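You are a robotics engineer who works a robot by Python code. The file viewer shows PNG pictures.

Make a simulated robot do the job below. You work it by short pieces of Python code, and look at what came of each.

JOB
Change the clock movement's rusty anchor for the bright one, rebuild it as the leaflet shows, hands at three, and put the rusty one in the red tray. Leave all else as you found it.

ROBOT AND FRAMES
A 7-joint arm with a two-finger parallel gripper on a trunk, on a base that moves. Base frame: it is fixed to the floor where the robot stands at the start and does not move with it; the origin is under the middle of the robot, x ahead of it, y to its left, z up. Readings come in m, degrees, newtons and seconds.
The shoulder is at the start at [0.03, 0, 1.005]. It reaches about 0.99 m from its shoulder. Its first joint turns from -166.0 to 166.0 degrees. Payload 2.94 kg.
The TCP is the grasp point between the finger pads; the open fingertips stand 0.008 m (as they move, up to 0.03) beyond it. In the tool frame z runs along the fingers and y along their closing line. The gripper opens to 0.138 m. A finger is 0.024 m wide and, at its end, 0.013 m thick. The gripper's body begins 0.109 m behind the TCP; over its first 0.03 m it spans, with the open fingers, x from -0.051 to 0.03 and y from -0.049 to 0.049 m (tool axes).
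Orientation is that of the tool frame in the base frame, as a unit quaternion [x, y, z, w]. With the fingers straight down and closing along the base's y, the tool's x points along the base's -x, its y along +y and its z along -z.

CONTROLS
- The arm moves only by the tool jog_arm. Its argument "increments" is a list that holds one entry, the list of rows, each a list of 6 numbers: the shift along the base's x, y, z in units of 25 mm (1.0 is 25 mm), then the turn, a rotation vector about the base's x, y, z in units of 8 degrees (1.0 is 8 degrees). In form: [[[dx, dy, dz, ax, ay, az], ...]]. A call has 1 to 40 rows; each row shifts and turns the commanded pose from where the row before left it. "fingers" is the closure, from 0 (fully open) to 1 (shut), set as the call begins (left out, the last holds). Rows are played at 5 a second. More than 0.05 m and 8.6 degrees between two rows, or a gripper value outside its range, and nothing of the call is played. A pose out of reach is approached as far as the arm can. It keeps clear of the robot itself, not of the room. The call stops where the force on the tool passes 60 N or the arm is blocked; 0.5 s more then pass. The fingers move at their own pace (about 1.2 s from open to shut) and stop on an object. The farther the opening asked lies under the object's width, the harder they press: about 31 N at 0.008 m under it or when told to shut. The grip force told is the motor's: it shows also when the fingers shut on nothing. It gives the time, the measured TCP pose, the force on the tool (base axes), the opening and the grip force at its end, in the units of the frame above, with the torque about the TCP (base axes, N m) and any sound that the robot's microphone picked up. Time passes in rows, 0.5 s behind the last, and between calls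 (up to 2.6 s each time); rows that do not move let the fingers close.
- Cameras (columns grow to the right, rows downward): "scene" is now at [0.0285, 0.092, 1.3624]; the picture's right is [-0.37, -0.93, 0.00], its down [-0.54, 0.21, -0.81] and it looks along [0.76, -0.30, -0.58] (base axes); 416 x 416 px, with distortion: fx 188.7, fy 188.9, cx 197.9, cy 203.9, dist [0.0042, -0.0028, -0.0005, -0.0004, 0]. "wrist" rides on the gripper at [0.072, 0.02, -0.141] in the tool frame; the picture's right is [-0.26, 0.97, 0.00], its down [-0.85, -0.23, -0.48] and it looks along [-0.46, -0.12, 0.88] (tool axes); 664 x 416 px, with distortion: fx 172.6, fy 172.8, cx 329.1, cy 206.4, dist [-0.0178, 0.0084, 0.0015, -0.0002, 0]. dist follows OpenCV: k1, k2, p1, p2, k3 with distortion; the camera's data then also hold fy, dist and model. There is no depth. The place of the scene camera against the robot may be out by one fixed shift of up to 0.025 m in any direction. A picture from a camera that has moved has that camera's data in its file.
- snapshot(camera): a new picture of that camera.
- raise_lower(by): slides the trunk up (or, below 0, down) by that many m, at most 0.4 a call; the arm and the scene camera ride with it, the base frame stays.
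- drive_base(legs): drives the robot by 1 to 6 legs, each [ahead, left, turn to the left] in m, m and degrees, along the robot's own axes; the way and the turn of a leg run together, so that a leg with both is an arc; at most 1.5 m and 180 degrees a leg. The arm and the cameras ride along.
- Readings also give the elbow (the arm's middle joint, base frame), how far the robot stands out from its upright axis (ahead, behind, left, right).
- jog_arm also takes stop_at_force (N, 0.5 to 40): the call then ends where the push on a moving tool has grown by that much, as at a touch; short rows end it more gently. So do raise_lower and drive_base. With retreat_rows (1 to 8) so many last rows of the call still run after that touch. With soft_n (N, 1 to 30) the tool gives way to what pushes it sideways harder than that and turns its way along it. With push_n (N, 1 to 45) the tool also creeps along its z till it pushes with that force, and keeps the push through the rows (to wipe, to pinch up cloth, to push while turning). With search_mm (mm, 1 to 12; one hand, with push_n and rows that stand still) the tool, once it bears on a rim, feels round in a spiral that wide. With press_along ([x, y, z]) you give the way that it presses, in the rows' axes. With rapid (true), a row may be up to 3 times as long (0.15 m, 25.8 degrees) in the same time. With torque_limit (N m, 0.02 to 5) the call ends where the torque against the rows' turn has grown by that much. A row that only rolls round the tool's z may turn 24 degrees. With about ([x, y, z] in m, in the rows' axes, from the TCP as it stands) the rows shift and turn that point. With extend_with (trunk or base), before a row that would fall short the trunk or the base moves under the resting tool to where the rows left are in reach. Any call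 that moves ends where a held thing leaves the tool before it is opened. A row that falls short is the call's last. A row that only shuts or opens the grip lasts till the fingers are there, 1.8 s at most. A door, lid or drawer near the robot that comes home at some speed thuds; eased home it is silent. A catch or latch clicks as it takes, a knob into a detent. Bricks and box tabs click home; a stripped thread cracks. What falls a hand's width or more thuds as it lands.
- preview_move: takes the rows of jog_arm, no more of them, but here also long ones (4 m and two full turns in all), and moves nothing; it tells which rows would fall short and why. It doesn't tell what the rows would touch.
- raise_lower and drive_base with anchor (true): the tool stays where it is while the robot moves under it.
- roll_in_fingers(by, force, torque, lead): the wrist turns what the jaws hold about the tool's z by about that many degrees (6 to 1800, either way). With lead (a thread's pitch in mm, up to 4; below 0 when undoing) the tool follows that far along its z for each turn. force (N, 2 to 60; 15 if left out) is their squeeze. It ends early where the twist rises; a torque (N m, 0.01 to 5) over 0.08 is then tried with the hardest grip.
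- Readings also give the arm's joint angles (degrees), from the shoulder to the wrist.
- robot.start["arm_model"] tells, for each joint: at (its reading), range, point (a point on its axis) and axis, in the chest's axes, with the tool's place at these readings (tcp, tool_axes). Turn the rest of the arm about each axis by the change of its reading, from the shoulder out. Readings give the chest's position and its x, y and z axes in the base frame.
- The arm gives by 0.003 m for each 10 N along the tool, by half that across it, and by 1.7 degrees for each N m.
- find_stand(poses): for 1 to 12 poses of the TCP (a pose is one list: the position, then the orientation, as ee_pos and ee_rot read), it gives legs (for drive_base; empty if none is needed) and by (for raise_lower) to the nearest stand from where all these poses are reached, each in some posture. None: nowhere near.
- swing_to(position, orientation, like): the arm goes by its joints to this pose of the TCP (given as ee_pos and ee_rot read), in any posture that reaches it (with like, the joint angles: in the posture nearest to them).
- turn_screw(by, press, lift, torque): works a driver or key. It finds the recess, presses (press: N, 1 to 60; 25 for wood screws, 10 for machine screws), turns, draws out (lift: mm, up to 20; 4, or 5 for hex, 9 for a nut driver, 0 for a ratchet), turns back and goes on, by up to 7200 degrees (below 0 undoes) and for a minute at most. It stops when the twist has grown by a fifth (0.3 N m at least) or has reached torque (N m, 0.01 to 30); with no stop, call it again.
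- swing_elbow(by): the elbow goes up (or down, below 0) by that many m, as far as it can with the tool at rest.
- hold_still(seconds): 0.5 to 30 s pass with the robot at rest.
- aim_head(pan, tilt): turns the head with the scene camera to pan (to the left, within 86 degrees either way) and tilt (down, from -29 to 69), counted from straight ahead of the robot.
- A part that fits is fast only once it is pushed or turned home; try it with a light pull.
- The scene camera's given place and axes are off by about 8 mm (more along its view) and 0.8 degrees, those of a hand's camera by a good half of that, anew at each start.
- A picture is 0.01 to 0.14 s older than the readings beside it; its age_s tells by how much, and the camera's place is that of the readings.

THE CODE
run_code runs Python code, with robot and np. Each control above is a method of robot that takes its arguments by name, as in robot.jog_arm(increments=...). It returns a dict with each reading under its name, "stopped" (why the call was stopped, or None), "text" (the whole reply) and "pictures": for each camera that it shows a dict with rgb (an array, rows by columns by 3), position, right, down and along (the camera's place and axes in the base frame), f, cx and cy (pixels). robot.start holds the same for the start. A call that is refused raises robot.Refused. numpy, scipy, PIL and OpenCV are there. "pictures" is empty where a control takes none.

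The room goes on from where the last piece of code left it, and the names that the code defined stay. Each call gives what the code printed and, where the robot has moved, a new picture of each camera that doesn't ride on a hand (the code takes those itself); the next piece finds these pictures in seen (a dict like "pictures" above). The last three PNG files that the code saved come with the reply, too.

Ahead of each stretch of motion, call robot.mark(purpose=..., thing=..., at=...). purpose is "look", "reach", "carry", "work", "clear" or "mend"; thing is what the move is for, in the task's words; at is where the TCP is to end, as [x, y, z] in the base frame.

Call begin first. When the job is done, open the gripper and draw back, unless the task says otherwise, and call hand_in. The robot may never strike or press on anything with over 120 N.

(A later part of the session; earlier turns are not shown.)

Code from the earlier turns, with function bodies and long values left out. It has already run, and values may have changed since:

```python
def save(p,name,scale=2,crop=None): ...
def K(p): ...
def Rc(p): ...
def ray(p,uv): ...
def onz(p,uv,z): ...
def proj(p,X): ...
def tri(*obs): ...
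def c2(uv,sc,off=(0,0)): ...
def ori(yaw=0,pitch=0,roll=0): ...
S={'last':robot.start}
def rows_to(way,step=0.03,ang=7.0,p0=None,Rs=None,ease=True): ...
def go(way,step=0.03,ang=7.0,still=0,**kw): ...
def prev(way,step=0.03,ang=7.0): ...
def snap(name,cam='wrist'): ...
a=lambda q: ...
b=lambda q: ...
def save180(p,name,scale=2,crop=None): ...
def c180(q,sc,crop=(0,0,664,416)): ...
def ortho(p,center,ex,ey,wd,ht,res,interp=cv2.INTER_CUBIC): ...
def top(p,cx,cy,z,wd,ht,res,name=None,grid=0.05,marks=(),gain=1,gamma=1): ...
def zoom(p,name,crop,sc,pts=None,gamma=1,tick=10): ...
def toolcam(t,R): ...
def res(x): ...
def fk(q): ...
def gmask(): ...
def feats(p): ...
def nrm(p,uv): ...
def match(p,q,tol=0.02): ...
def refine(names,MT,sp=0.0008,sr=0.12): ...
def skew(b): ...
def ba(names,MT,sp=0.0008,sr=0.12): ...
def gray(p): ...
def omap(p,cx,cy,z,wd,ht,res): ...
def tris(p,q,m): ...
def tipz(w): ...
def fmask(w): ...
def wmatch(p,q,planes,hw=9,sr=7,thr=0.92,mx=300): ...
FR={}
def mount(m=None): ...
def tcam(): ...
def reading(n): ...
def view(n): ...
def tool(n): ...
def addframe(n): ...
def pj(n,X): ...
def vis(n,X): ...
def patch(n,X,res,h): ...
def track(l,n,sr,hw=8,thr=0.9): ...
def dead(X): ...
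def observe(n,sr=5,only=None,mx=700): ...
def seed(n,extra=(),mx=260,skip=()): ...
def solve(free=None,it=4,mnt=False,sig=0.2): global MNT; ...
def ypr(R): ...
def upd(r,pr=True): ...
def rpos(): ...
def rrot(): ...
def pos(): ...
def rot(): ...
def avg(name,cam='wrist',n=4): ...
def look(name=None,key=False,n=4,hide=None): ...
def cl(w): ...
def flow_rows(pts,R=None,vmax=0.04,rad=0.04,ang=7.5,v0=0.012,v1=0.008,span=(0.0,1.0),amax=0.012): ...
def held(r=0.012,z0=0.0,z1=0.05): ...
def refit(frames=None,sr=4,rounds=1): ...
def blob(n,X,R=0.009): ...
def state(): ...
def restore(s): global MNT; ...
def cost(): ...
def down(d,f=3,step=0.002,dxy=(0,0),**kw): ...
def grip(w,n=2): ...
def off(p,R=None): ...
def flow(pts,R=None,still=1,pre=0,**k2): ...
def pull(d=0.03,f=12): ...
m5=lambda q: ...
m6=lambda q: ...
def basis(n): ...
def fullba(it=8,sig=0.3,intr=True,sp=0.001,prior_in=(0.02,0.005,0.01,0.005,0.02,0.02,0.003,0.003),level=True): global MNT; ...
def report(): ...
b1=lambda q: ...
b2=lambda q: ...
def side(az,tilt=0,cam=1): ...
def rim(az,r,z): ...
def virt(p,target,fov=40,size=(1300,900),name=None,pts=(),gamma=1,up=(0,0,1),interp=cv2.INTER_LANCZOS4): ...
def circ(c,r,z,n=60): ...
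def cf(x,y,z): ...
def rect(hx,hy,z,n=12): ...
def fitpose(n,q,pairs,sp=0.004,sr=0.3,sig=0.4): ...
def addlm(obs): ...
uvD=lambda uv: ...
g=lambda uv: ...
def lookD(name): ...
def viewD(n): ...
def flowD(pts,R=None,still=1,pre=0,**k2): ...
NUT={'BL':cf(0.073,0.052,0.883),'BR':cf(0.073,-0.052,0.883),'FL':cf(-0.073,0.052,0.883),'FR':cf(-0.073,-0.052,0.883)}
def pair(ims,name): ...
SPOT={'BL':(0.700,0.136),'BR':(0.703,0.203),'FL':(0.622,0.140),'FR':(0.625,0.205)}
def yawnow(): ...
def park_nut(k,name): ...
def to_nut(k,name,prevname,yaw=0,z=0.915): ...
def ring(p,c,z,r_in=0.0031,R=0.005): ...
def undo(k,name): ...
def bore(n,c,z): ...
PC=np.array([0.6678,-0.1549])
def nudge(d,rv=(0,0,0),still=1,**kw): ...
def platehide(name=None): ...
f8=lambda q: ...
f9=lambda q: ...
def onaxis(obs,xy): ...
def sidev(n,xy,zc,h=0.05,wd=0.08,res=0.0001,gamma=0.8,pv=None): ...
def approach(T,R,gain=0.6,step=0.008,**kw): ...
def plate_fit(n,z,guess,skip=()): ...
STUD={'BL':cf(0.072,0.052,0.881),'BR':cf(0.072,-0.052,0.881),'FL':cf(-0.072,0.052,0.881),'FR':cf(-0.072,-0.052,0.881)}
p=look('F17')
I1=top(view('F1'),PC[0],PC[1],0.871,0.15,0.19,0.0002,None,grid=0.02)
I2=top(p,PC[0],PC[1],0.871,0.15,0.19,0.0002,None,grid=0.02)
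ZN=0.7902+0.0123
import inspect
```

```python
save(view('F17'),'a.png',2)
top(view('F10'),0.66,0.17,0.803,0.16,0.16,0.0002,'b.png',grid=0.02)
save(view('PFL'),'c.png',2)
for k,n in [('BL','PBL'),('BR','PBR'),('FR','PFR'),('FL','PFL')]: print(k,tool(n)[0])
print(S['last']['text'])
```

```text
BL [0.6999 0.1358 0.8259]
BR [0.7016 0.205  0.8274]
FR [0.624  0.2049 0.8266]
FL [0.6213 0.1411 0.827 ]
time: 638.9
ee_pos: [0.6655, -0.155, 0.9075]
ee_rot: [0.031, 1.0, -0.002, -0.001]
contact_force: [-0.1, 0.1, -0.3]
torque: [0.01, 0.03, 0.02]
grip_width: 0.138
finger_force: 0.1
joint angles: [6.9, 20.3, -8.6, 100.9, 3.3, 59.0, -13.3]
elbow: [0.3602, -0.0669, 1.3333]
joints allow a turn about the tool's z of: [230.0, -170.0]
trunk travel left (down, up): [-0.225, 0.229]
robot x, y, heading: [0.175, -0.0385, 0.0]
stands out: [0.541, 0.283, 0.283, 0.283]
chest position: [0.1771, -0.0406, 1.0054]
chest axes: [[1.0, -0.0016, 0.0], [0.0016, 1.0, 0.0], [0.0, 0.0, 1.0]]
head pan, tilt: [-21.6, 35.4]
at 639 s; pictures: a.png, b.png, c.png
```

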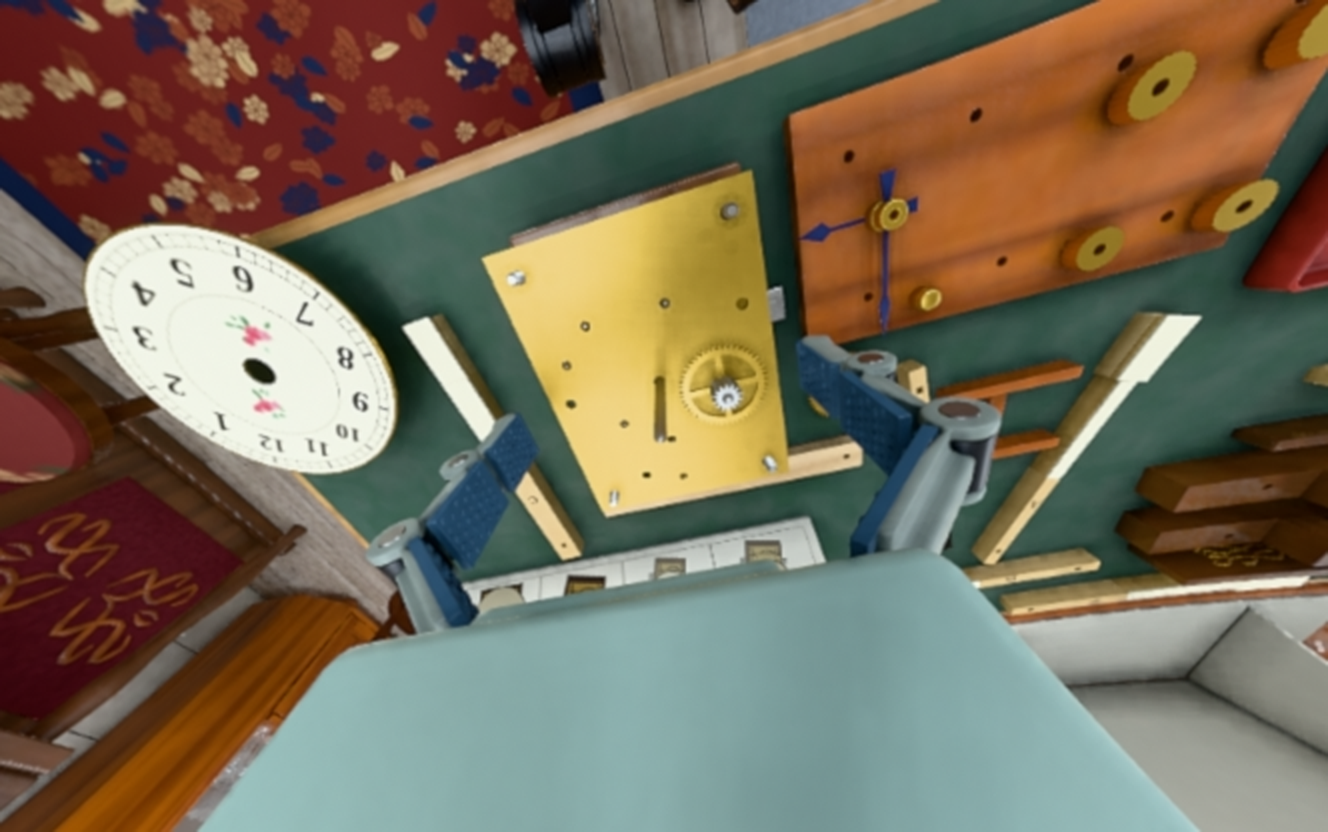

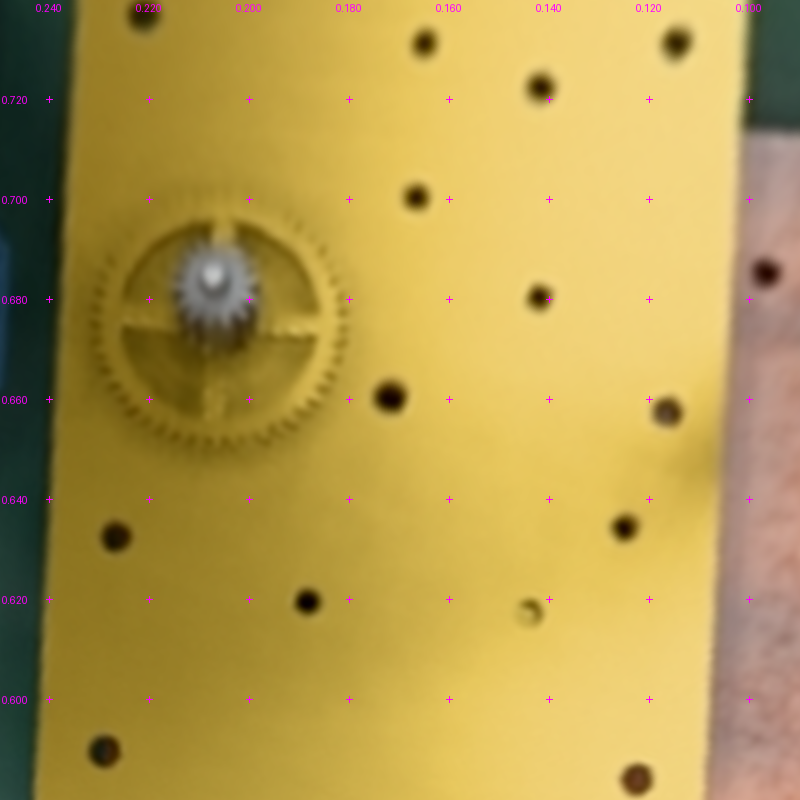

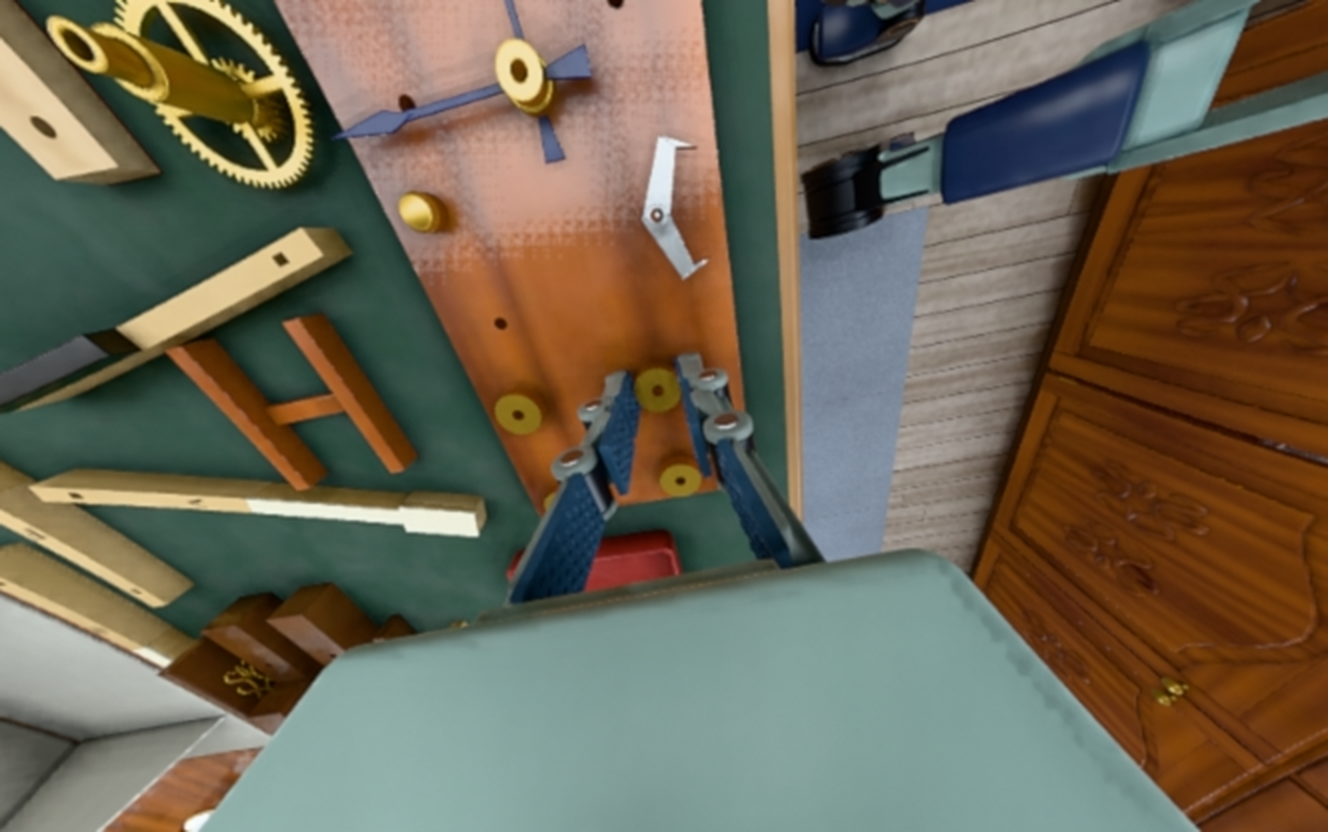

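```python
NP={'BL':(0.700,0.1365),'BR':(0.702,0.2063),'FL':(0.6215,0.143),'FR':(0.6243,0.2055)}
ims=[top(view(n),0.66,0.17,0.803,0.14,0.14,0.00025,None,grid=0.02,marks=[(x,y,0.013) for x,y in NP.values()]) for n in ['F17','F13']]
pair(ims,'a.png')
for n in ['F17','F16','F14','F13']:
    print(n,{k:np.round(blob(n,[x,y,0.803],0.009)[:2],4).tolist() for k,(x,y) in NP.items()})
ims=[top(view('F17'),s[0],s[1],0.881,0.04,0.04,0.0001,None,grid=0.01,marks=[(s[0],s[1],0.0025)]) for s in STUD.values()]
pair(ims,'b.png')
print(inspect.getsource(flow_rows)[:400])
```

```text
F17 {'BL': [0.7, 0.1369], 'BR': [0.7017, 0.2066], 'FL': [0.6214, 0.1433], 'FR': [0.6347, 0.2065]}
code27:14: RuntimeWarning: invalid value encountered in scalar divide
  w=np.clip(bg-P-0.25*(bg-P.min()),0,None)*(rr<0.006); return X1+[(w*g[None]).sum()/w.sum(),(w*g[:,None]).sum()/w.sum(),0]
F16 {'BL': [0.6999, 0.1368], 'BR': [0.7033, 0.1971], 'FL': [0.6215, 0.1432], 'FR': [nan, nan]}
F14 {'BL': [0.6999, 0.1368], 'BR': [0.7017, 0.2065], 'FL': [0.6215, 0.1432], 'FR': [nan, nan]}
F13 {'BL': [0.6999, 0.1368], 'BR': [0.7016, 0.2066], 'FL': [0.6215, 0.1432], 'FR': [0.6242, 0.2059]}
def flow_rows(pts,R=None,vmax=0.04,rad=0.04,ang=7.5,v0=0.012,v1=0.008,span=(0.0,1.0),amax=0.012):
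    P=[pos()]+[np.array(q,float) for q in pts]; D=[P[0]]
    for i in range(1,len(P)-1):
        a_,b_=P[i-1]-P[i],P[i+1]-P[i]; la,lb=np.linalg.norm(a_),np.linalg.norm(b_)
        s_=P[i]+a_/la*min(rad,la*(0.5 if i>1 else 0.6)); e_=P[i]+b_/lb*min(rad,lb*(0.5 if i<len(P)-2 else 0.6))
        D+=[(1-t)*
at 639 s; pictures: a.png, b.png
```

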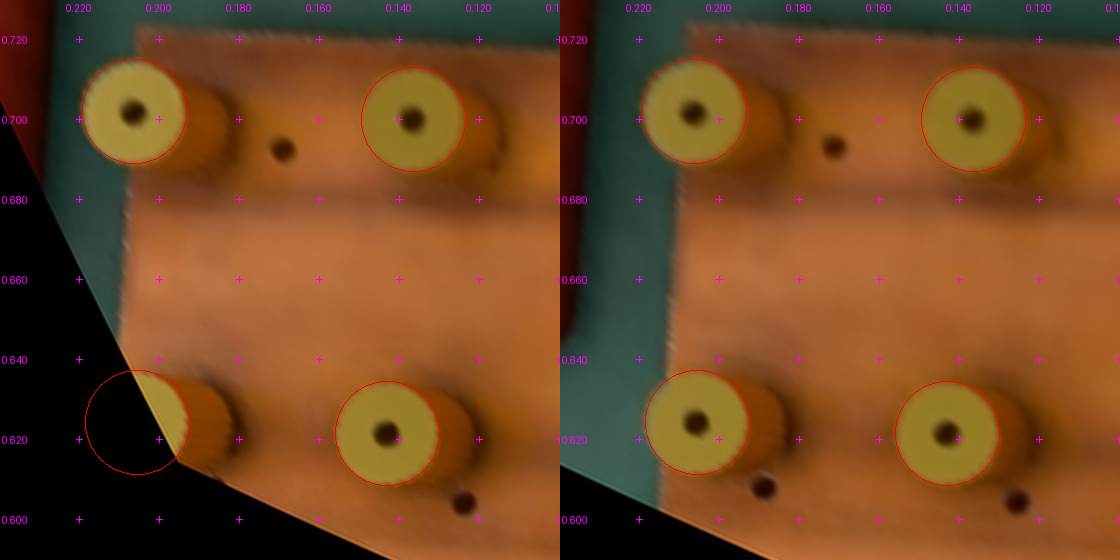

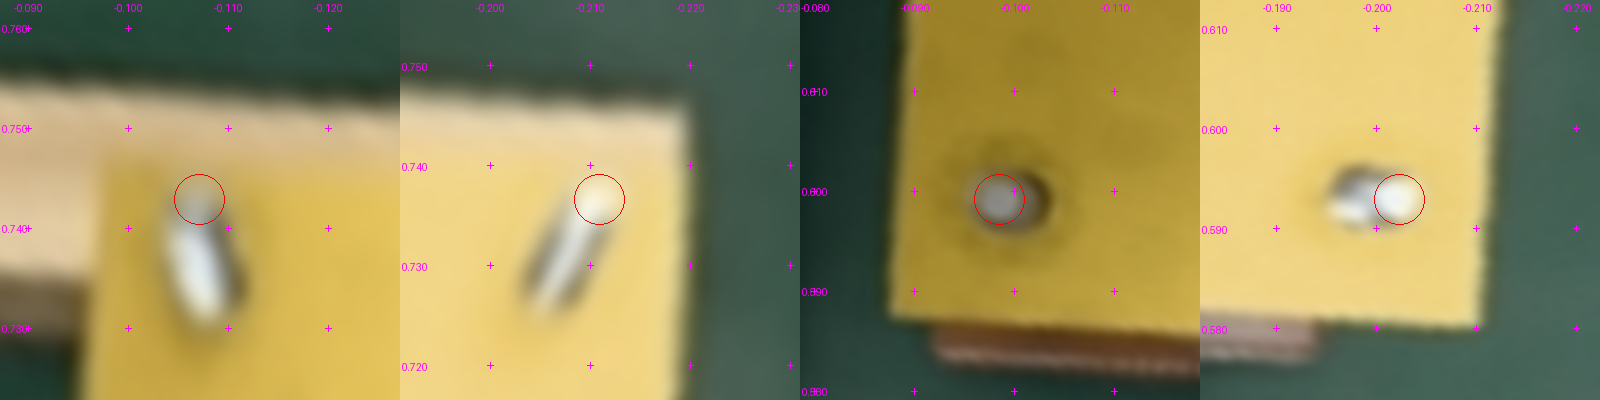

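```python
NP={'BL':np.array([0.6999,0.1368]),'BR':np.array([0.7016,0.2066]),'FL':np.array([0.6215,0.1432]),'FR':np.array([0.6242,0.2059])}
k='BL'; x,y=NP[k]
robot.mark(purpose='reach',thing='thumb nut',at=[float(x),float(y),0.8265])
p=pos()
flow([[p[0],p[1],0.995],[0.69,0.03,0.975],[x,y,0.90],[x,y,0.848]],ori(0),v0=0.018,fingers=cl(0.042))
v=look('T1')
save(v,'a.png',2)
for n in ['T1']:
    print(n,{k:np.round(blob(n,[q[0],q[1],0.803],0.009)[:2],4).tolist() for k,q in NP.items()})
top(v,0.66,0.17,0.803,0.14,0.14,0.0002,'b.png',grid=0.02,marks=[(q[0],q[1],0.013) for q in NP.values()])
```

```text
t 642.4 pos [0.7013, 0.137, 0.8488] F [-0.2, -0.3, -0.4] T [0.02, 0.02, 0.01] w 0.0414 gf 0.1 stop None ['joint angles: [-18.5, 32.0, 1.5, 92.7, -0.6, 55.5, 20.2]']
T1 TCP [0.7014 0.1365 0.848 ] ypr [-0.17 -0.43  0.17] vs reading [ 0.4 -0.5 -0.7] n 202 sd [0.07 0.12 0.05]
T1 {'BL': [0.7, 0.1365], 'BR': [0.7017, 0.2062], 'FL': [0.6213, 0.1431], 'FR': [0.6242, 0.2055]}
at 642 s; pictures: scene, a.png, b.png
```

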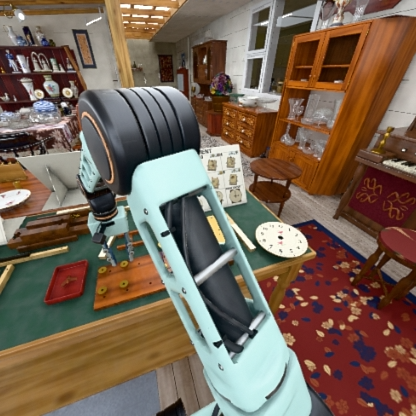

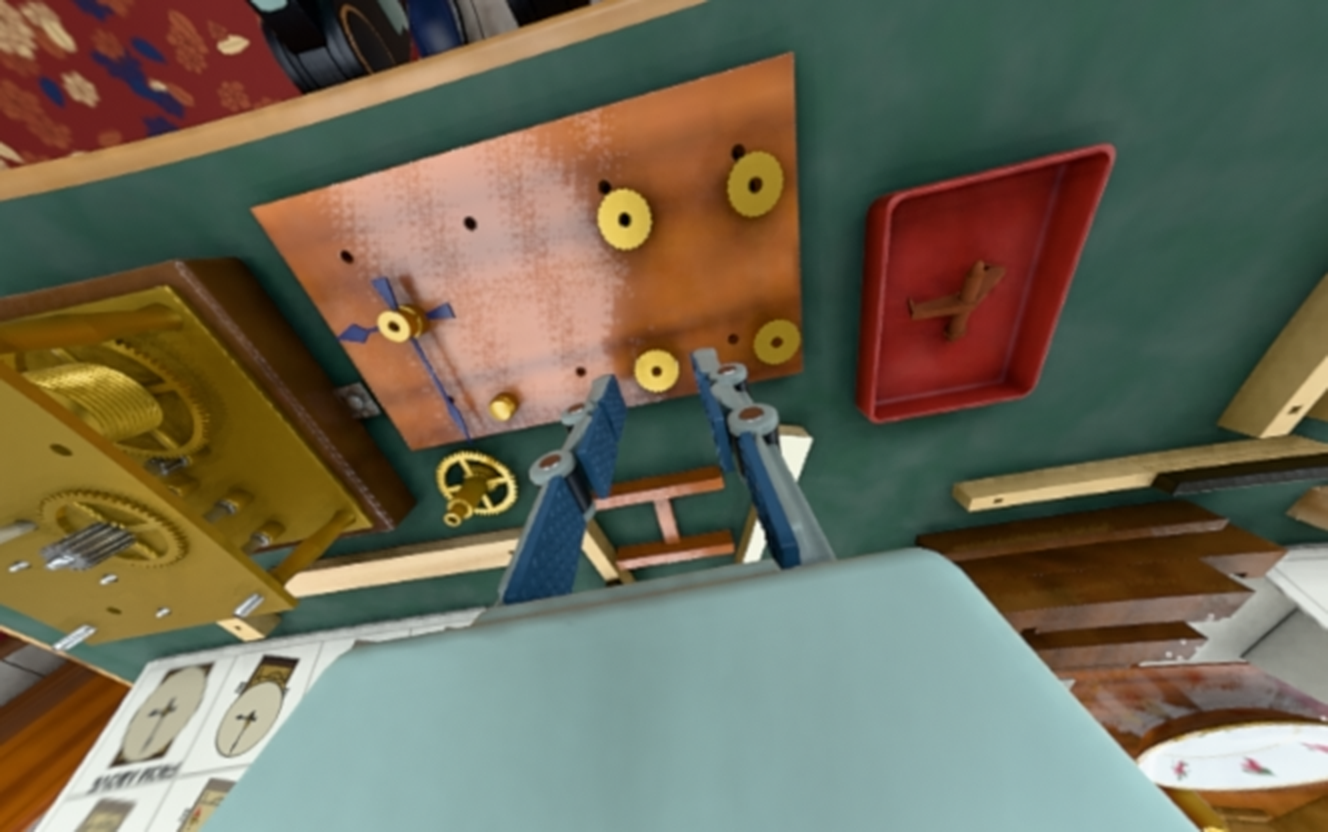

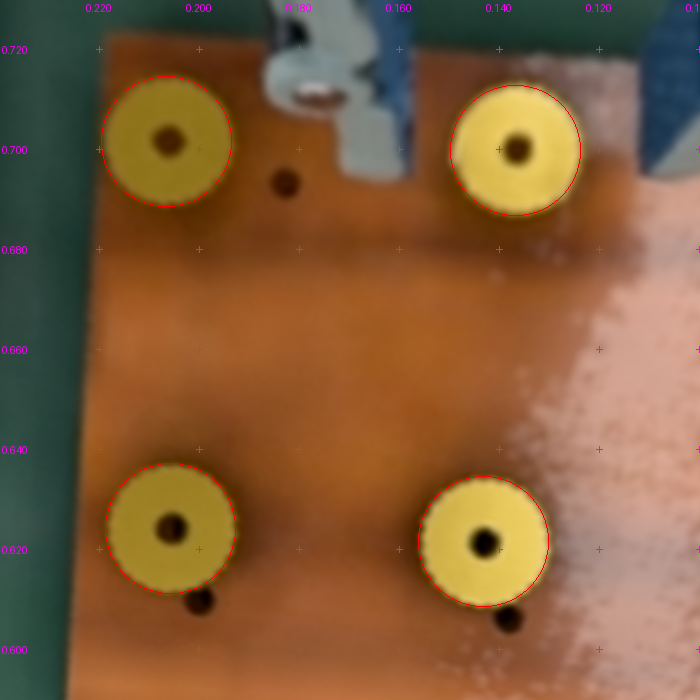

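```python
NP={'BL':np.array([0.7000,0.1365]),'BR':np.array([0.7017,0.2062]),'FL':np.array([0.6213,0.1431]),'FR':np.array([0.6242,0.2055])}
approach([*NP[k],0.8265],ori(0),gain=0.7,still=0)
grip(0.014,2)
v=look('T2')
def inhand(n,X):
    t,R=tool(n); b=blob(n,X,0.007); return b,R.T@(b-t)
print(inhand('T2',[*NP[k],0.803]))
zoom(v,'a.png',(280,150,400,260),8)
```

```text
t 643.3 pos [0.7005, 0.1367, 0.8267] F [-0.3, 0.1, 0.4] T [0.0, 0.01, 0.01] w 0.0414 gf 0.0 stop None ['joint angles: [-18.6, 33.7, 1.5, 93.9, -0.7, 52.7, 20.4]']
t 644.3 pos [0.7002, 0.1367, 0.8263] F [0.1, 0.1, -0.2] T [-0.02, 0.01, 0.0] w 0.0258 gf 30.7 stop None ['mean force: [-0.17, -0.04, 0.07]', 'joint angles: [-18.8, 33.6, 1.4, 94.3, -0.8, 52.2, 20.6]']
T2 TCP [0.6999 0.1372 0.8262] ypr [-0.17 -0.13  0.07] vs reading [-0.3  0.2 -0.3] n 162 sd [0.07 0.1  0.05]
(array([0.7   , 0.1371, 0.803 ]), array([-0.0001, -0.0001,  0.0232]))
at 644 s; pictures: scene, a.png
```

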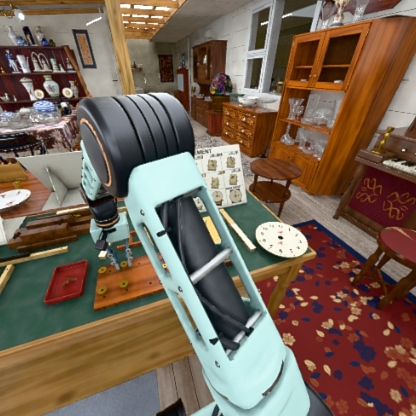

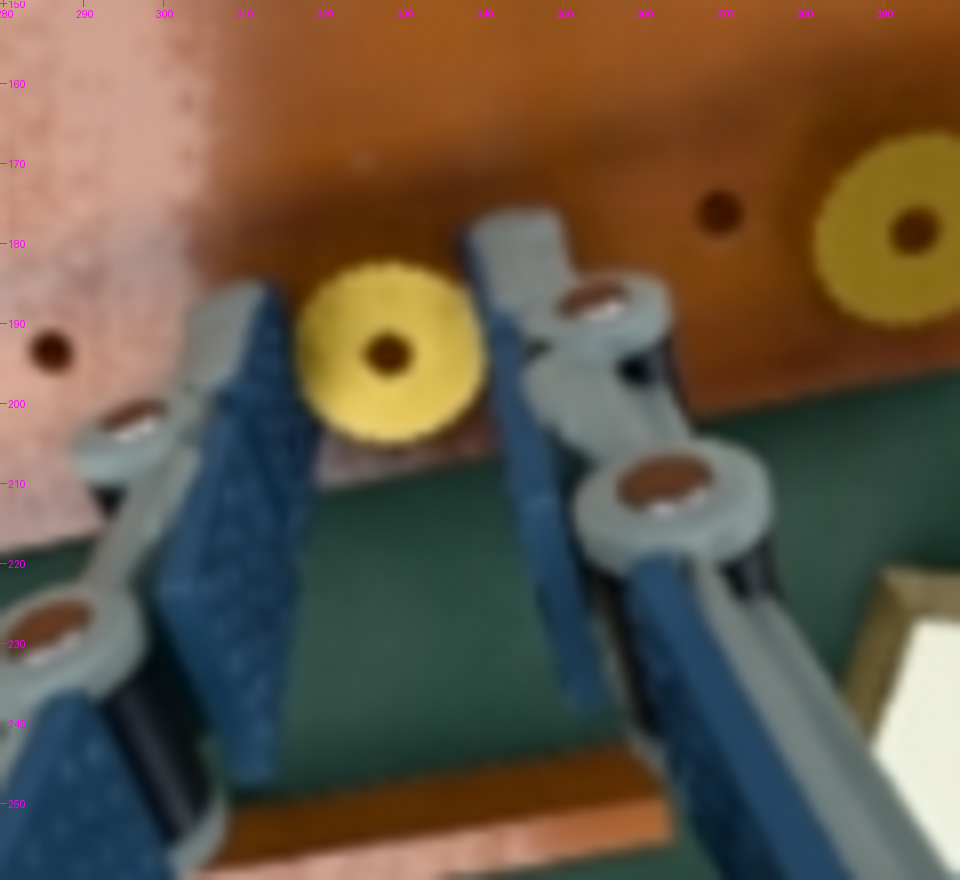

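```python
s=STUD[k]; p=pos()
robot.mark(purpose='carry',thing='thumb nut',at=[float(s[0]),float(s[1]),0.912])
flow([[p[0],p[1],0.90],[0.73,-0.02,0.965],[s[0],s[1],0.965],[s[0],s[1],0.928]],ori(0))
v=look('T3')
t,R=tool('T3')
print(inhand('T3',t+R@[0,0,0.0232]))
save(v,'a.png',2)
ims=[top(v,s[0],s[1],0.881,0.04,0.04,0.0001,None,grid=0.01,marks=[(s[0],s[1],0.0025)]) for s in STUD.values()]
pair(ims,'b.png')
```

```text
t 647.1 pos [0.7427, -0.1065, 0.9272] F [-0.5, -0.4, -0.7] T [-0.02, 0.02, 0.0] w 0.0258 gf 30.9 stop None ['joint angles: [4.5, 29.0, -3.5, 83.8, 1.9, 67.5, -8.2]']
T3 TCP [ 0.742  -0.1063  0.928 ] ypr [-0.15 -0.16  0.06] vs reading [-0.1  0.6  0.3] n 539 sd [0.07 0.07 0.03]
(array([ 0.7424, -0.1064,  0.9048]), array([-0.0004, -0.0001,  0.0232]))
at 647 s; pictures: scene, a.png, b.png
```

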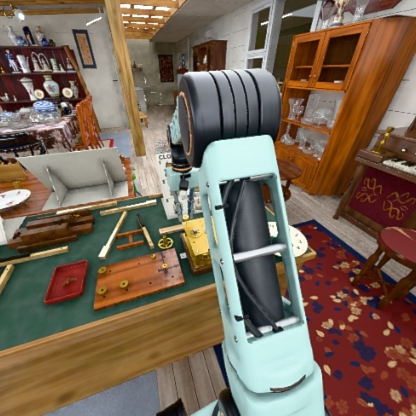

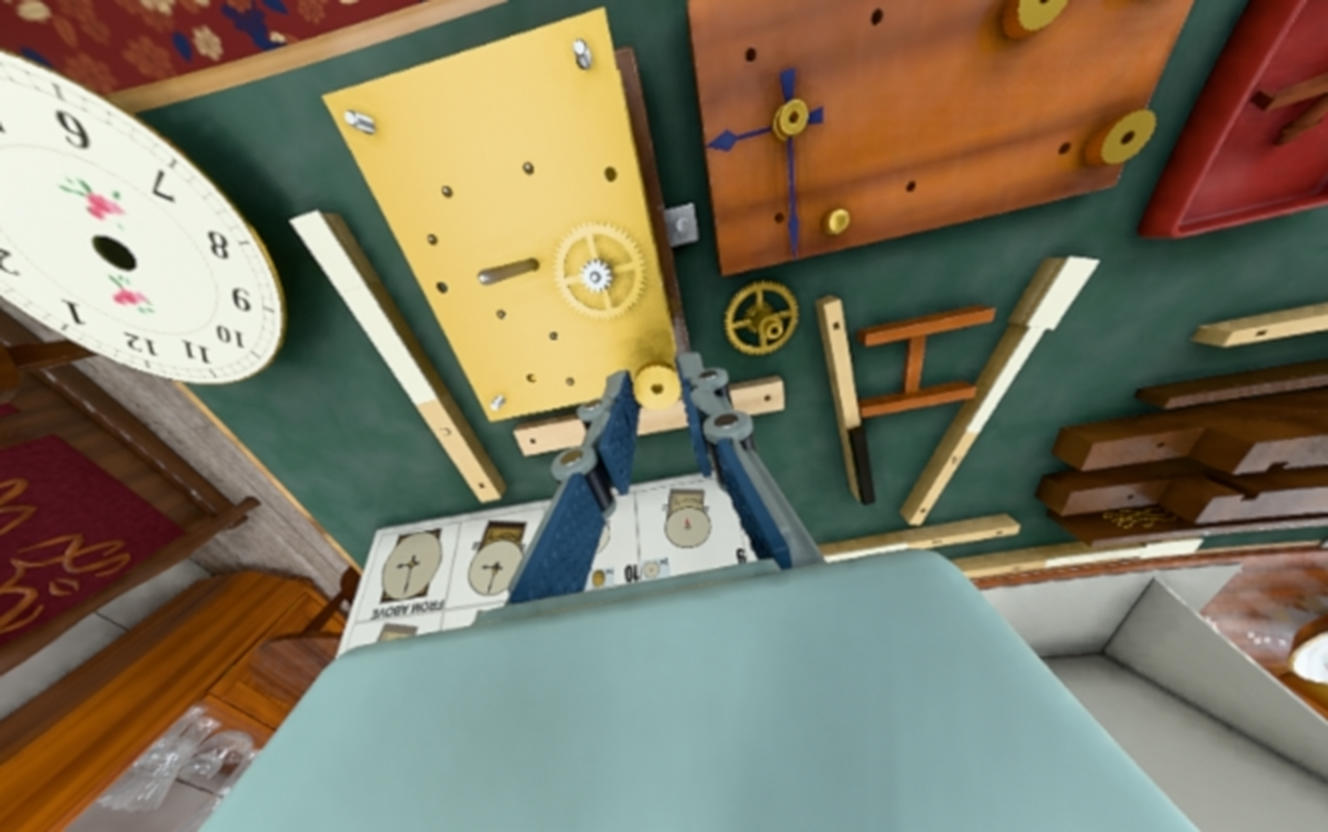

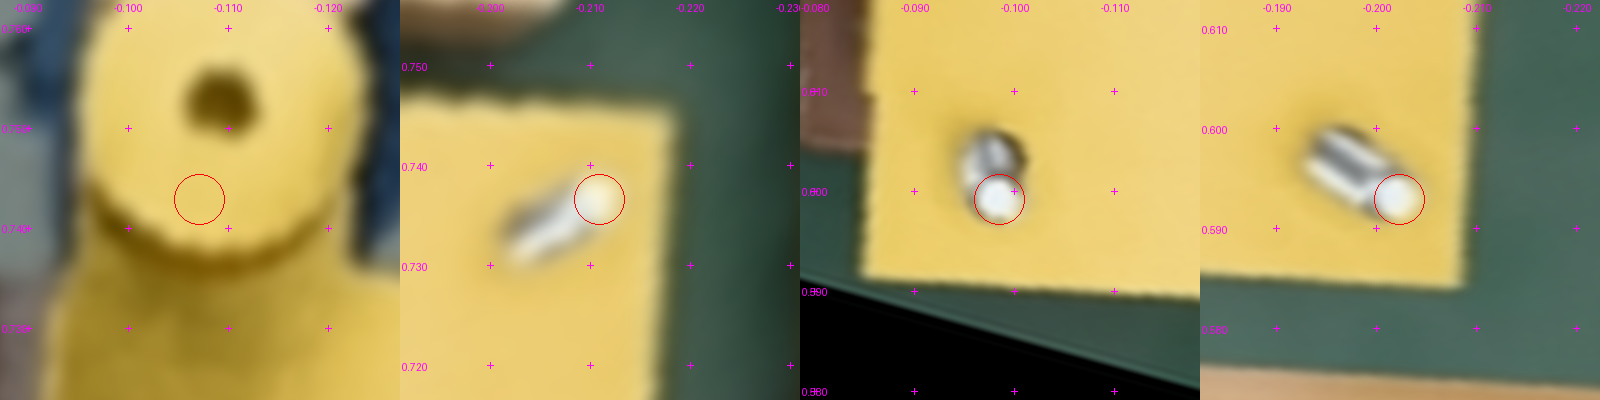

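```python
down(0.019,f=3,step=0.002,dxy=(0.0003,-0.0004))
v=look('T4'); t,R=tool('T4')
print(inhand('T4',t+R@[0,0,0.0232]))
pair([zoom(view(n),None,(290,160,370,230),8) for n in ['T4','N6']],'a.png')
```

```text
t 649.2 pos [0.7438, -0.1076, 0.916] F [0.2, -0.1, 0.3] T [-0.07, -0.03, -0.03] w 0.0258 gf 30.5 stop stopped in row 8: the force on the tool changed by as much as was asked; the commanded pose now lies on the row's line, as far along as the tool got ['joint angles: [4.6, 29.8, -3.5, 84.3, 2.0, 66.0, -8.4]', "stopped in row 8: the force on the tool changed by as much as was asked; the commanded pose now lies on the row's line, as far along as the tool got"]
T4 TCP [ 0.7438 -0.1078  0.9164] ypr [-0.16 -0.14  0.07] vs reading [ 0.3  0.3 -0.2] n 524 sd [0.06 0.07 0.03]
(array([ 0.7441, -0.1079,  0.8932]), array([-0.0004, -0.0001,  0.0232]))
at 649 s; pictures: scene, a.png
```

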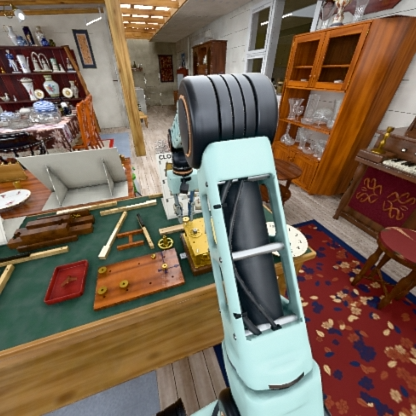

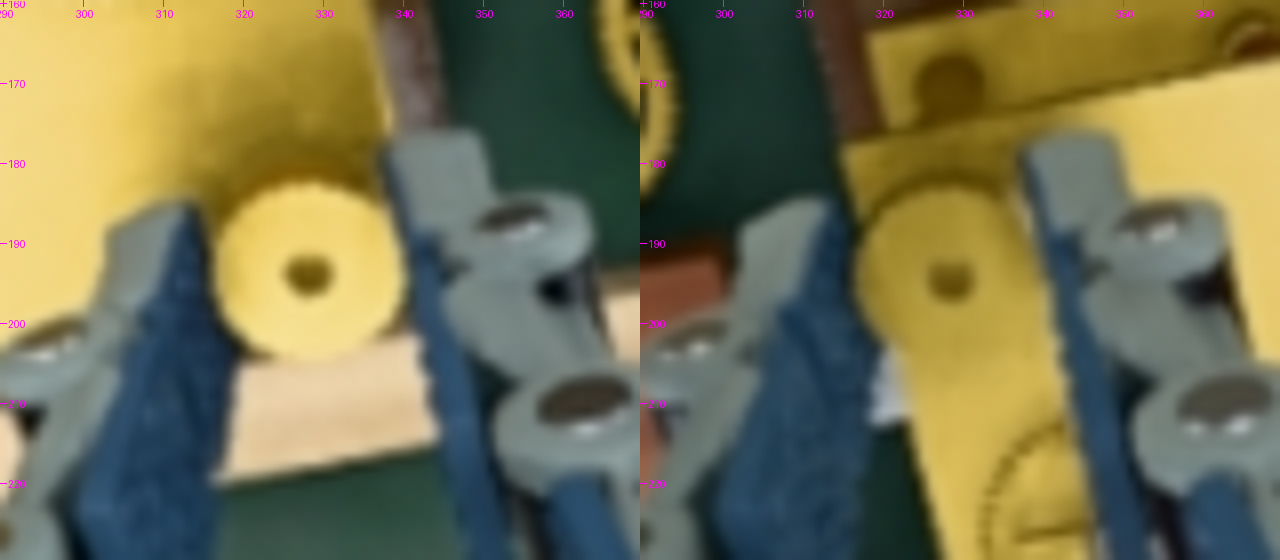

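```python
nudge([-0.0010,0.0007,0.0003],still=1)
v=look('T5'); t,R=tool('T5')
print(inhand('T5',t+R@[0,0,0.0232]))
```

```text
t 649.7 pos [0.7442, -0.1067, 0.9155] F [0.0, -0.8, 0.2] T [0.0, 0.0, 0.02] w 0.0258 gf 30.8 stop None ['joint angles: [4.6, 29.7, -3.5, 84.6, 2.0, 65.9, -8.4]']
T5 TCP [ 0.7428 -0.1075  0.9163] ypr [-0.16 -0.13  0.06] vs reading [-0.4 -0.7  0.4] n 526 sd [0.06 0.06 0.03]
(array([ 0.7431, -0.1076,  0.8931]), array([-0.0004, -0.0001,  0.0232]))
at 650 s; pictures: scene
```

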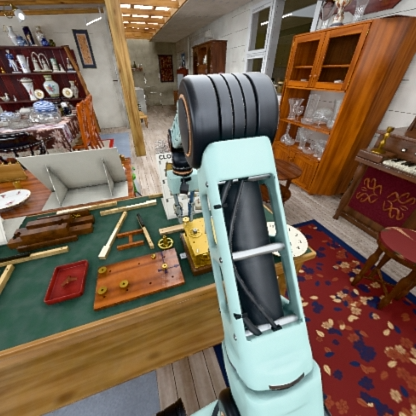

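```python
down(0.007,f=4,step=0.001,dxy=(0,0.0002))
v=look('T6'); t,R=tool('T6')
print(inhand('T6',t+R@[0,0,0.0232]))
pair([zoom(view(n),None,(290,160,370,230),8) for n in ['T6','N5']],'a.png')
```

```text
t 651.3 pos [0.7426, -0.1069, 0.9101] F [0.1, -0.3, 0.3] T [0.0, -0.02, 0.02] w 0.0258 gf 31.1 stop None ['joint angles: [4.6, 29.9, -3.4, 85.2, 2.1, 65.0, -8.4]']
T6 TCP [ 0.7428 -0.1067  0.9105] ypr [-0.17 -0.13  0.1 ] vs reading [-0.1 -0.4  0.1] n 515 sd [0.06 0.06 0.03]
(array([ 0.743 , -0.1067,  0.8873]), array([-0.0003, -0.0001,  0.0232]))
at 651 s; pictures: scene, a.png
```

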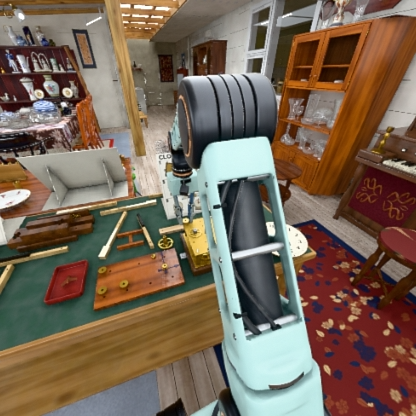

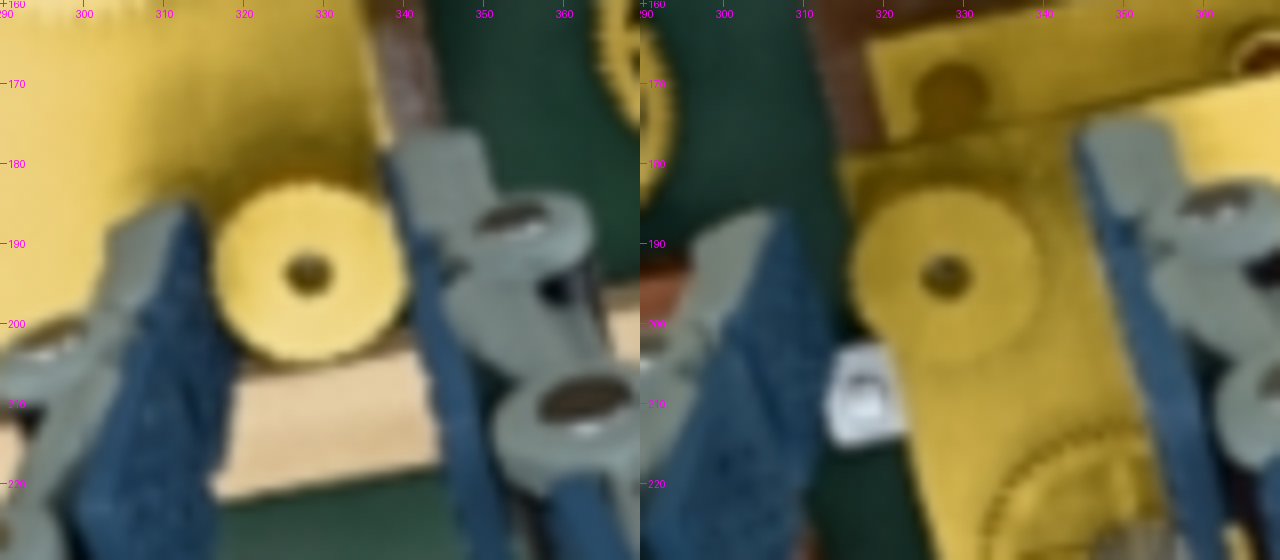

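```python
down(0.004,f=3,step=0.001,dxy=(0,0))
v=look('T7'); t,R=tool('T7')
print(inhand('T7',t+R@[0,0,0.0232]))
pair([zoom(view(n),None,(290,160,370,230),8) for n in ['T7','N3']],'a.png')
```

```text
t 652.4 pos [0.7426, -0.1068, 0.9101] F [0.9, 0.0, 0.1] T [0.04, -0.05, -0.01] w 0.0258 gf 31.1 stop stopped in row 3: the force on the tool changed by as much as was asked; the commanded pose now lies on the row's line, as far along as the tool got ['joint angles: [4.6, 29.9, -3.4, 85.2, 2.1, 65.1, -8.4]', "stopped in row 3: the force on the tool changed by as much as was asked; the commanded pose now lies on the row's line, as far along as the tool got"]
T7 TCP [ 0.7427 -0.1066  0.9105] ypr [-0.16 -0.1   0.13] vs reading [-0.1 -0.4  0.1] n 521 sd [0.06 0.06 0.03]
(array([ 0.7431, -0.1067,  0.8873]), array([-0.0004, -0.0002,  0.0232]))
at 652 s; pictures: scene, a.png
```

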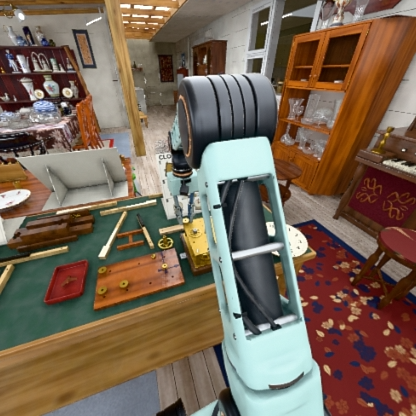

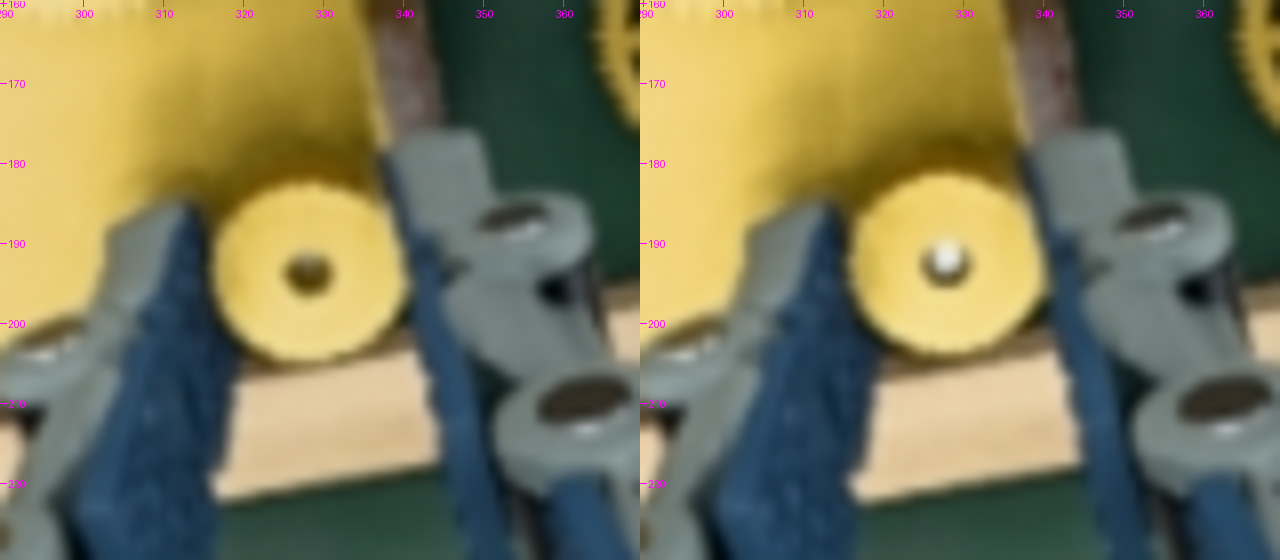

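```python
robot.mark(purpose='work',thing='thumb nut',at=[float(s[0]),float(s[1]),0.9062])
r=upd(robot.roll_in_fingers(by=1800,lead=1.0,force=20,torque=0.3))
print(r['text'])
v=look('T8'); t,R=tool('T8')
save(v,'a.png',2)
pair([zoom(view(n),None,(290,160,370,230),8) for n in ['T8','N3']],'b.png')
```

```text
t 718.4 pos [0.7425, -0.1069, 0.9068] F [-0.3, -0.5, 0.5] T [0.02, 0.01, 0.01] w 0.0387 gf 0.0 stop None ['mean force: [0.04, -0.39, -0.12]', 'joint angles: [-25.3, 38.3, -49.0, 85.9, 30.1, 69.4, 172.6]', 'fingers rolled: 1280.0', 'strokes: 8']
time: 718.4
ee_pos: [0.7425, -0.1069, 0.9068]
ee_rot: [0.983, -0.182, 0.001, -0.001]
contact_force: [-0.3, -0.5, 0.5]
mean force: [0.04, -0.39, -0.12]
torque: [0.02, 0.01, 0.01]
grip_width: 0.0387
finger_force: 0.0
joint angles: [-25.3, 38.3, -49.0, 85.9, 30.1, 69.4, 172.6]
elbow: [0.4344, 0.0376, 1.2738]
trunk travel left (down, up): [-0.225, 0.229]
robot x, y, heading: [0.175, -0.0385, 0.0]
stands out: [0.65, 0.283, 0.283, 0.283]
chest position: [0.1771, -0.0406, 1.0053]
chest axes: [[1.0, -0.0016, 0.0], [0.0016, 1.0, 0.0], [0.0, 0.0, 1.0]]
head pan, tilt: [-21.6, 35.4]
fingers rolled: 1280.0
strokes: 8
T8 TCP [ 0.7434 -0.1074  0.9065] ypr [159.05   0.27   0.05] vs reading [ 0.7 -0.5 -0.9] n 397 sd [0.11 0.13 0.05]
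at 718 s; pictures: scene, a.png, b.png
```

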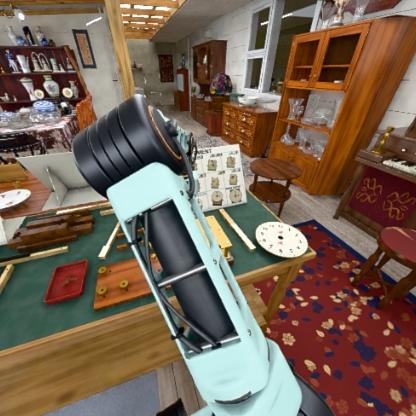

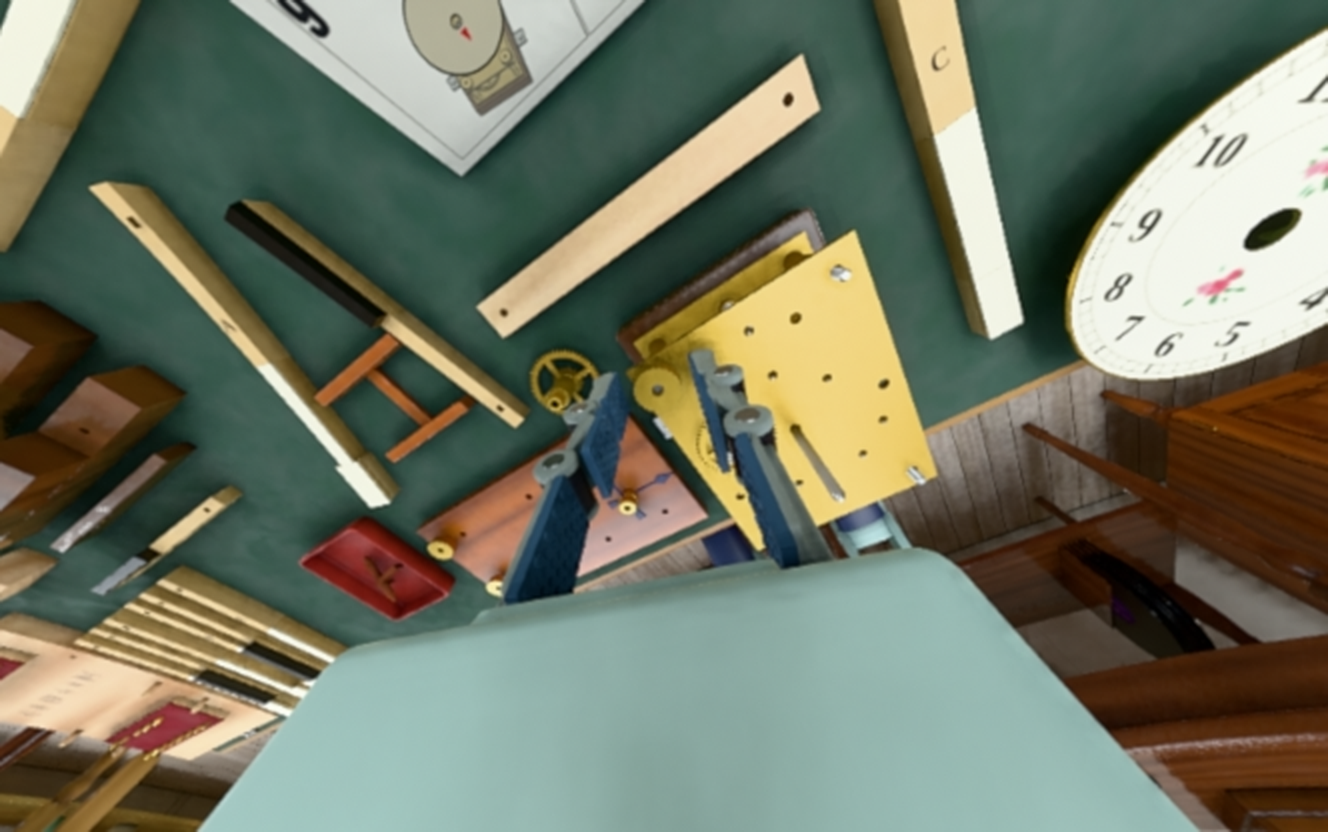

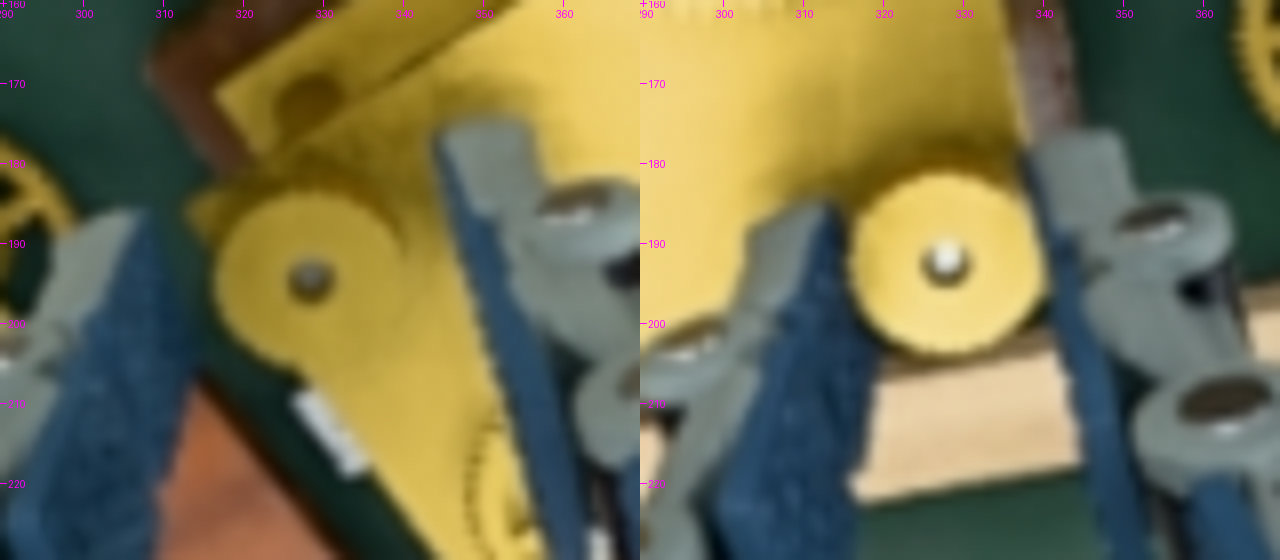

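```python
r=upd(robot.roll_in_fingers(by=720,lead=1.0,force=20,torque=0.3))
print(r['text'])
v=look('T9'); t,R=tool('T9')
pair([zoom(view(n),None,(290,160,370,230),8) for n in ['T9','T8']],'b.png')
```

```text
t 749.8 pos [0.7425, -0.1058, 0.9043] F [-0.1, -0.5, -0.9] T [0.02, 0.0, 0.0] w 0.0387 gf 0.0 stop the twist at the wrist rose to the torque asked for ['mean force: [0.13, 0.12, 0.04]', 'joint angles: [-3.8, 30.7, -15.4, 86.2, 8.9, 64.2, 42.9]', 'fingers rolled: 211.0', 'strokes: 4', 'stopped: the twist at the wrist rose to the torque asked for']
time: 749.8
ee_pos: [0.7425, -0.1058, 0.9043]
ee_rot: [0.472, 0.881, 0.002, 0.0]
contact_force: [-0.1, -0.5, -0.9]
mean force: [0.13, 0.12, 0.04]
torque: [0.02, 0.0, 0.0]
grip_width: 0.0387
finger_force: 0.0
joint angles: [-3.8, 30.7, -15.4, 86.2, 8.9, 64.2, 42.9]
elbow: [0.4183, -0.037, 1.2968]
trunk travel left (down, up): [-0.225, 0.229]
robot x, y, heading: [0.175, -0.0385, 0.0]
stands out: [0.621, 0.283, 0.283, 0.283]
chest position: [0.1771, -0.0406, 1.0053]
chest axes: [[1.0, -0.0016, 0.0], [0.0016, 1.0, 0.0], [0.0, 0.0, 1.0]]
head pan, tilt: [-21.6, 35.4]
fingers rolled: 211.0
strokes: 4
stopped: the twist at the wrist rose to the torque asked for
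T9 TCP [ 0.7423 -0.106   0.9038] ypr [-56.3    0.09   0.1 ] vs reading [-0.3  0.5  0. ] n 276 sd [0.15 0.13 0.08]
at 750 s; pictures: scene, b.png
```

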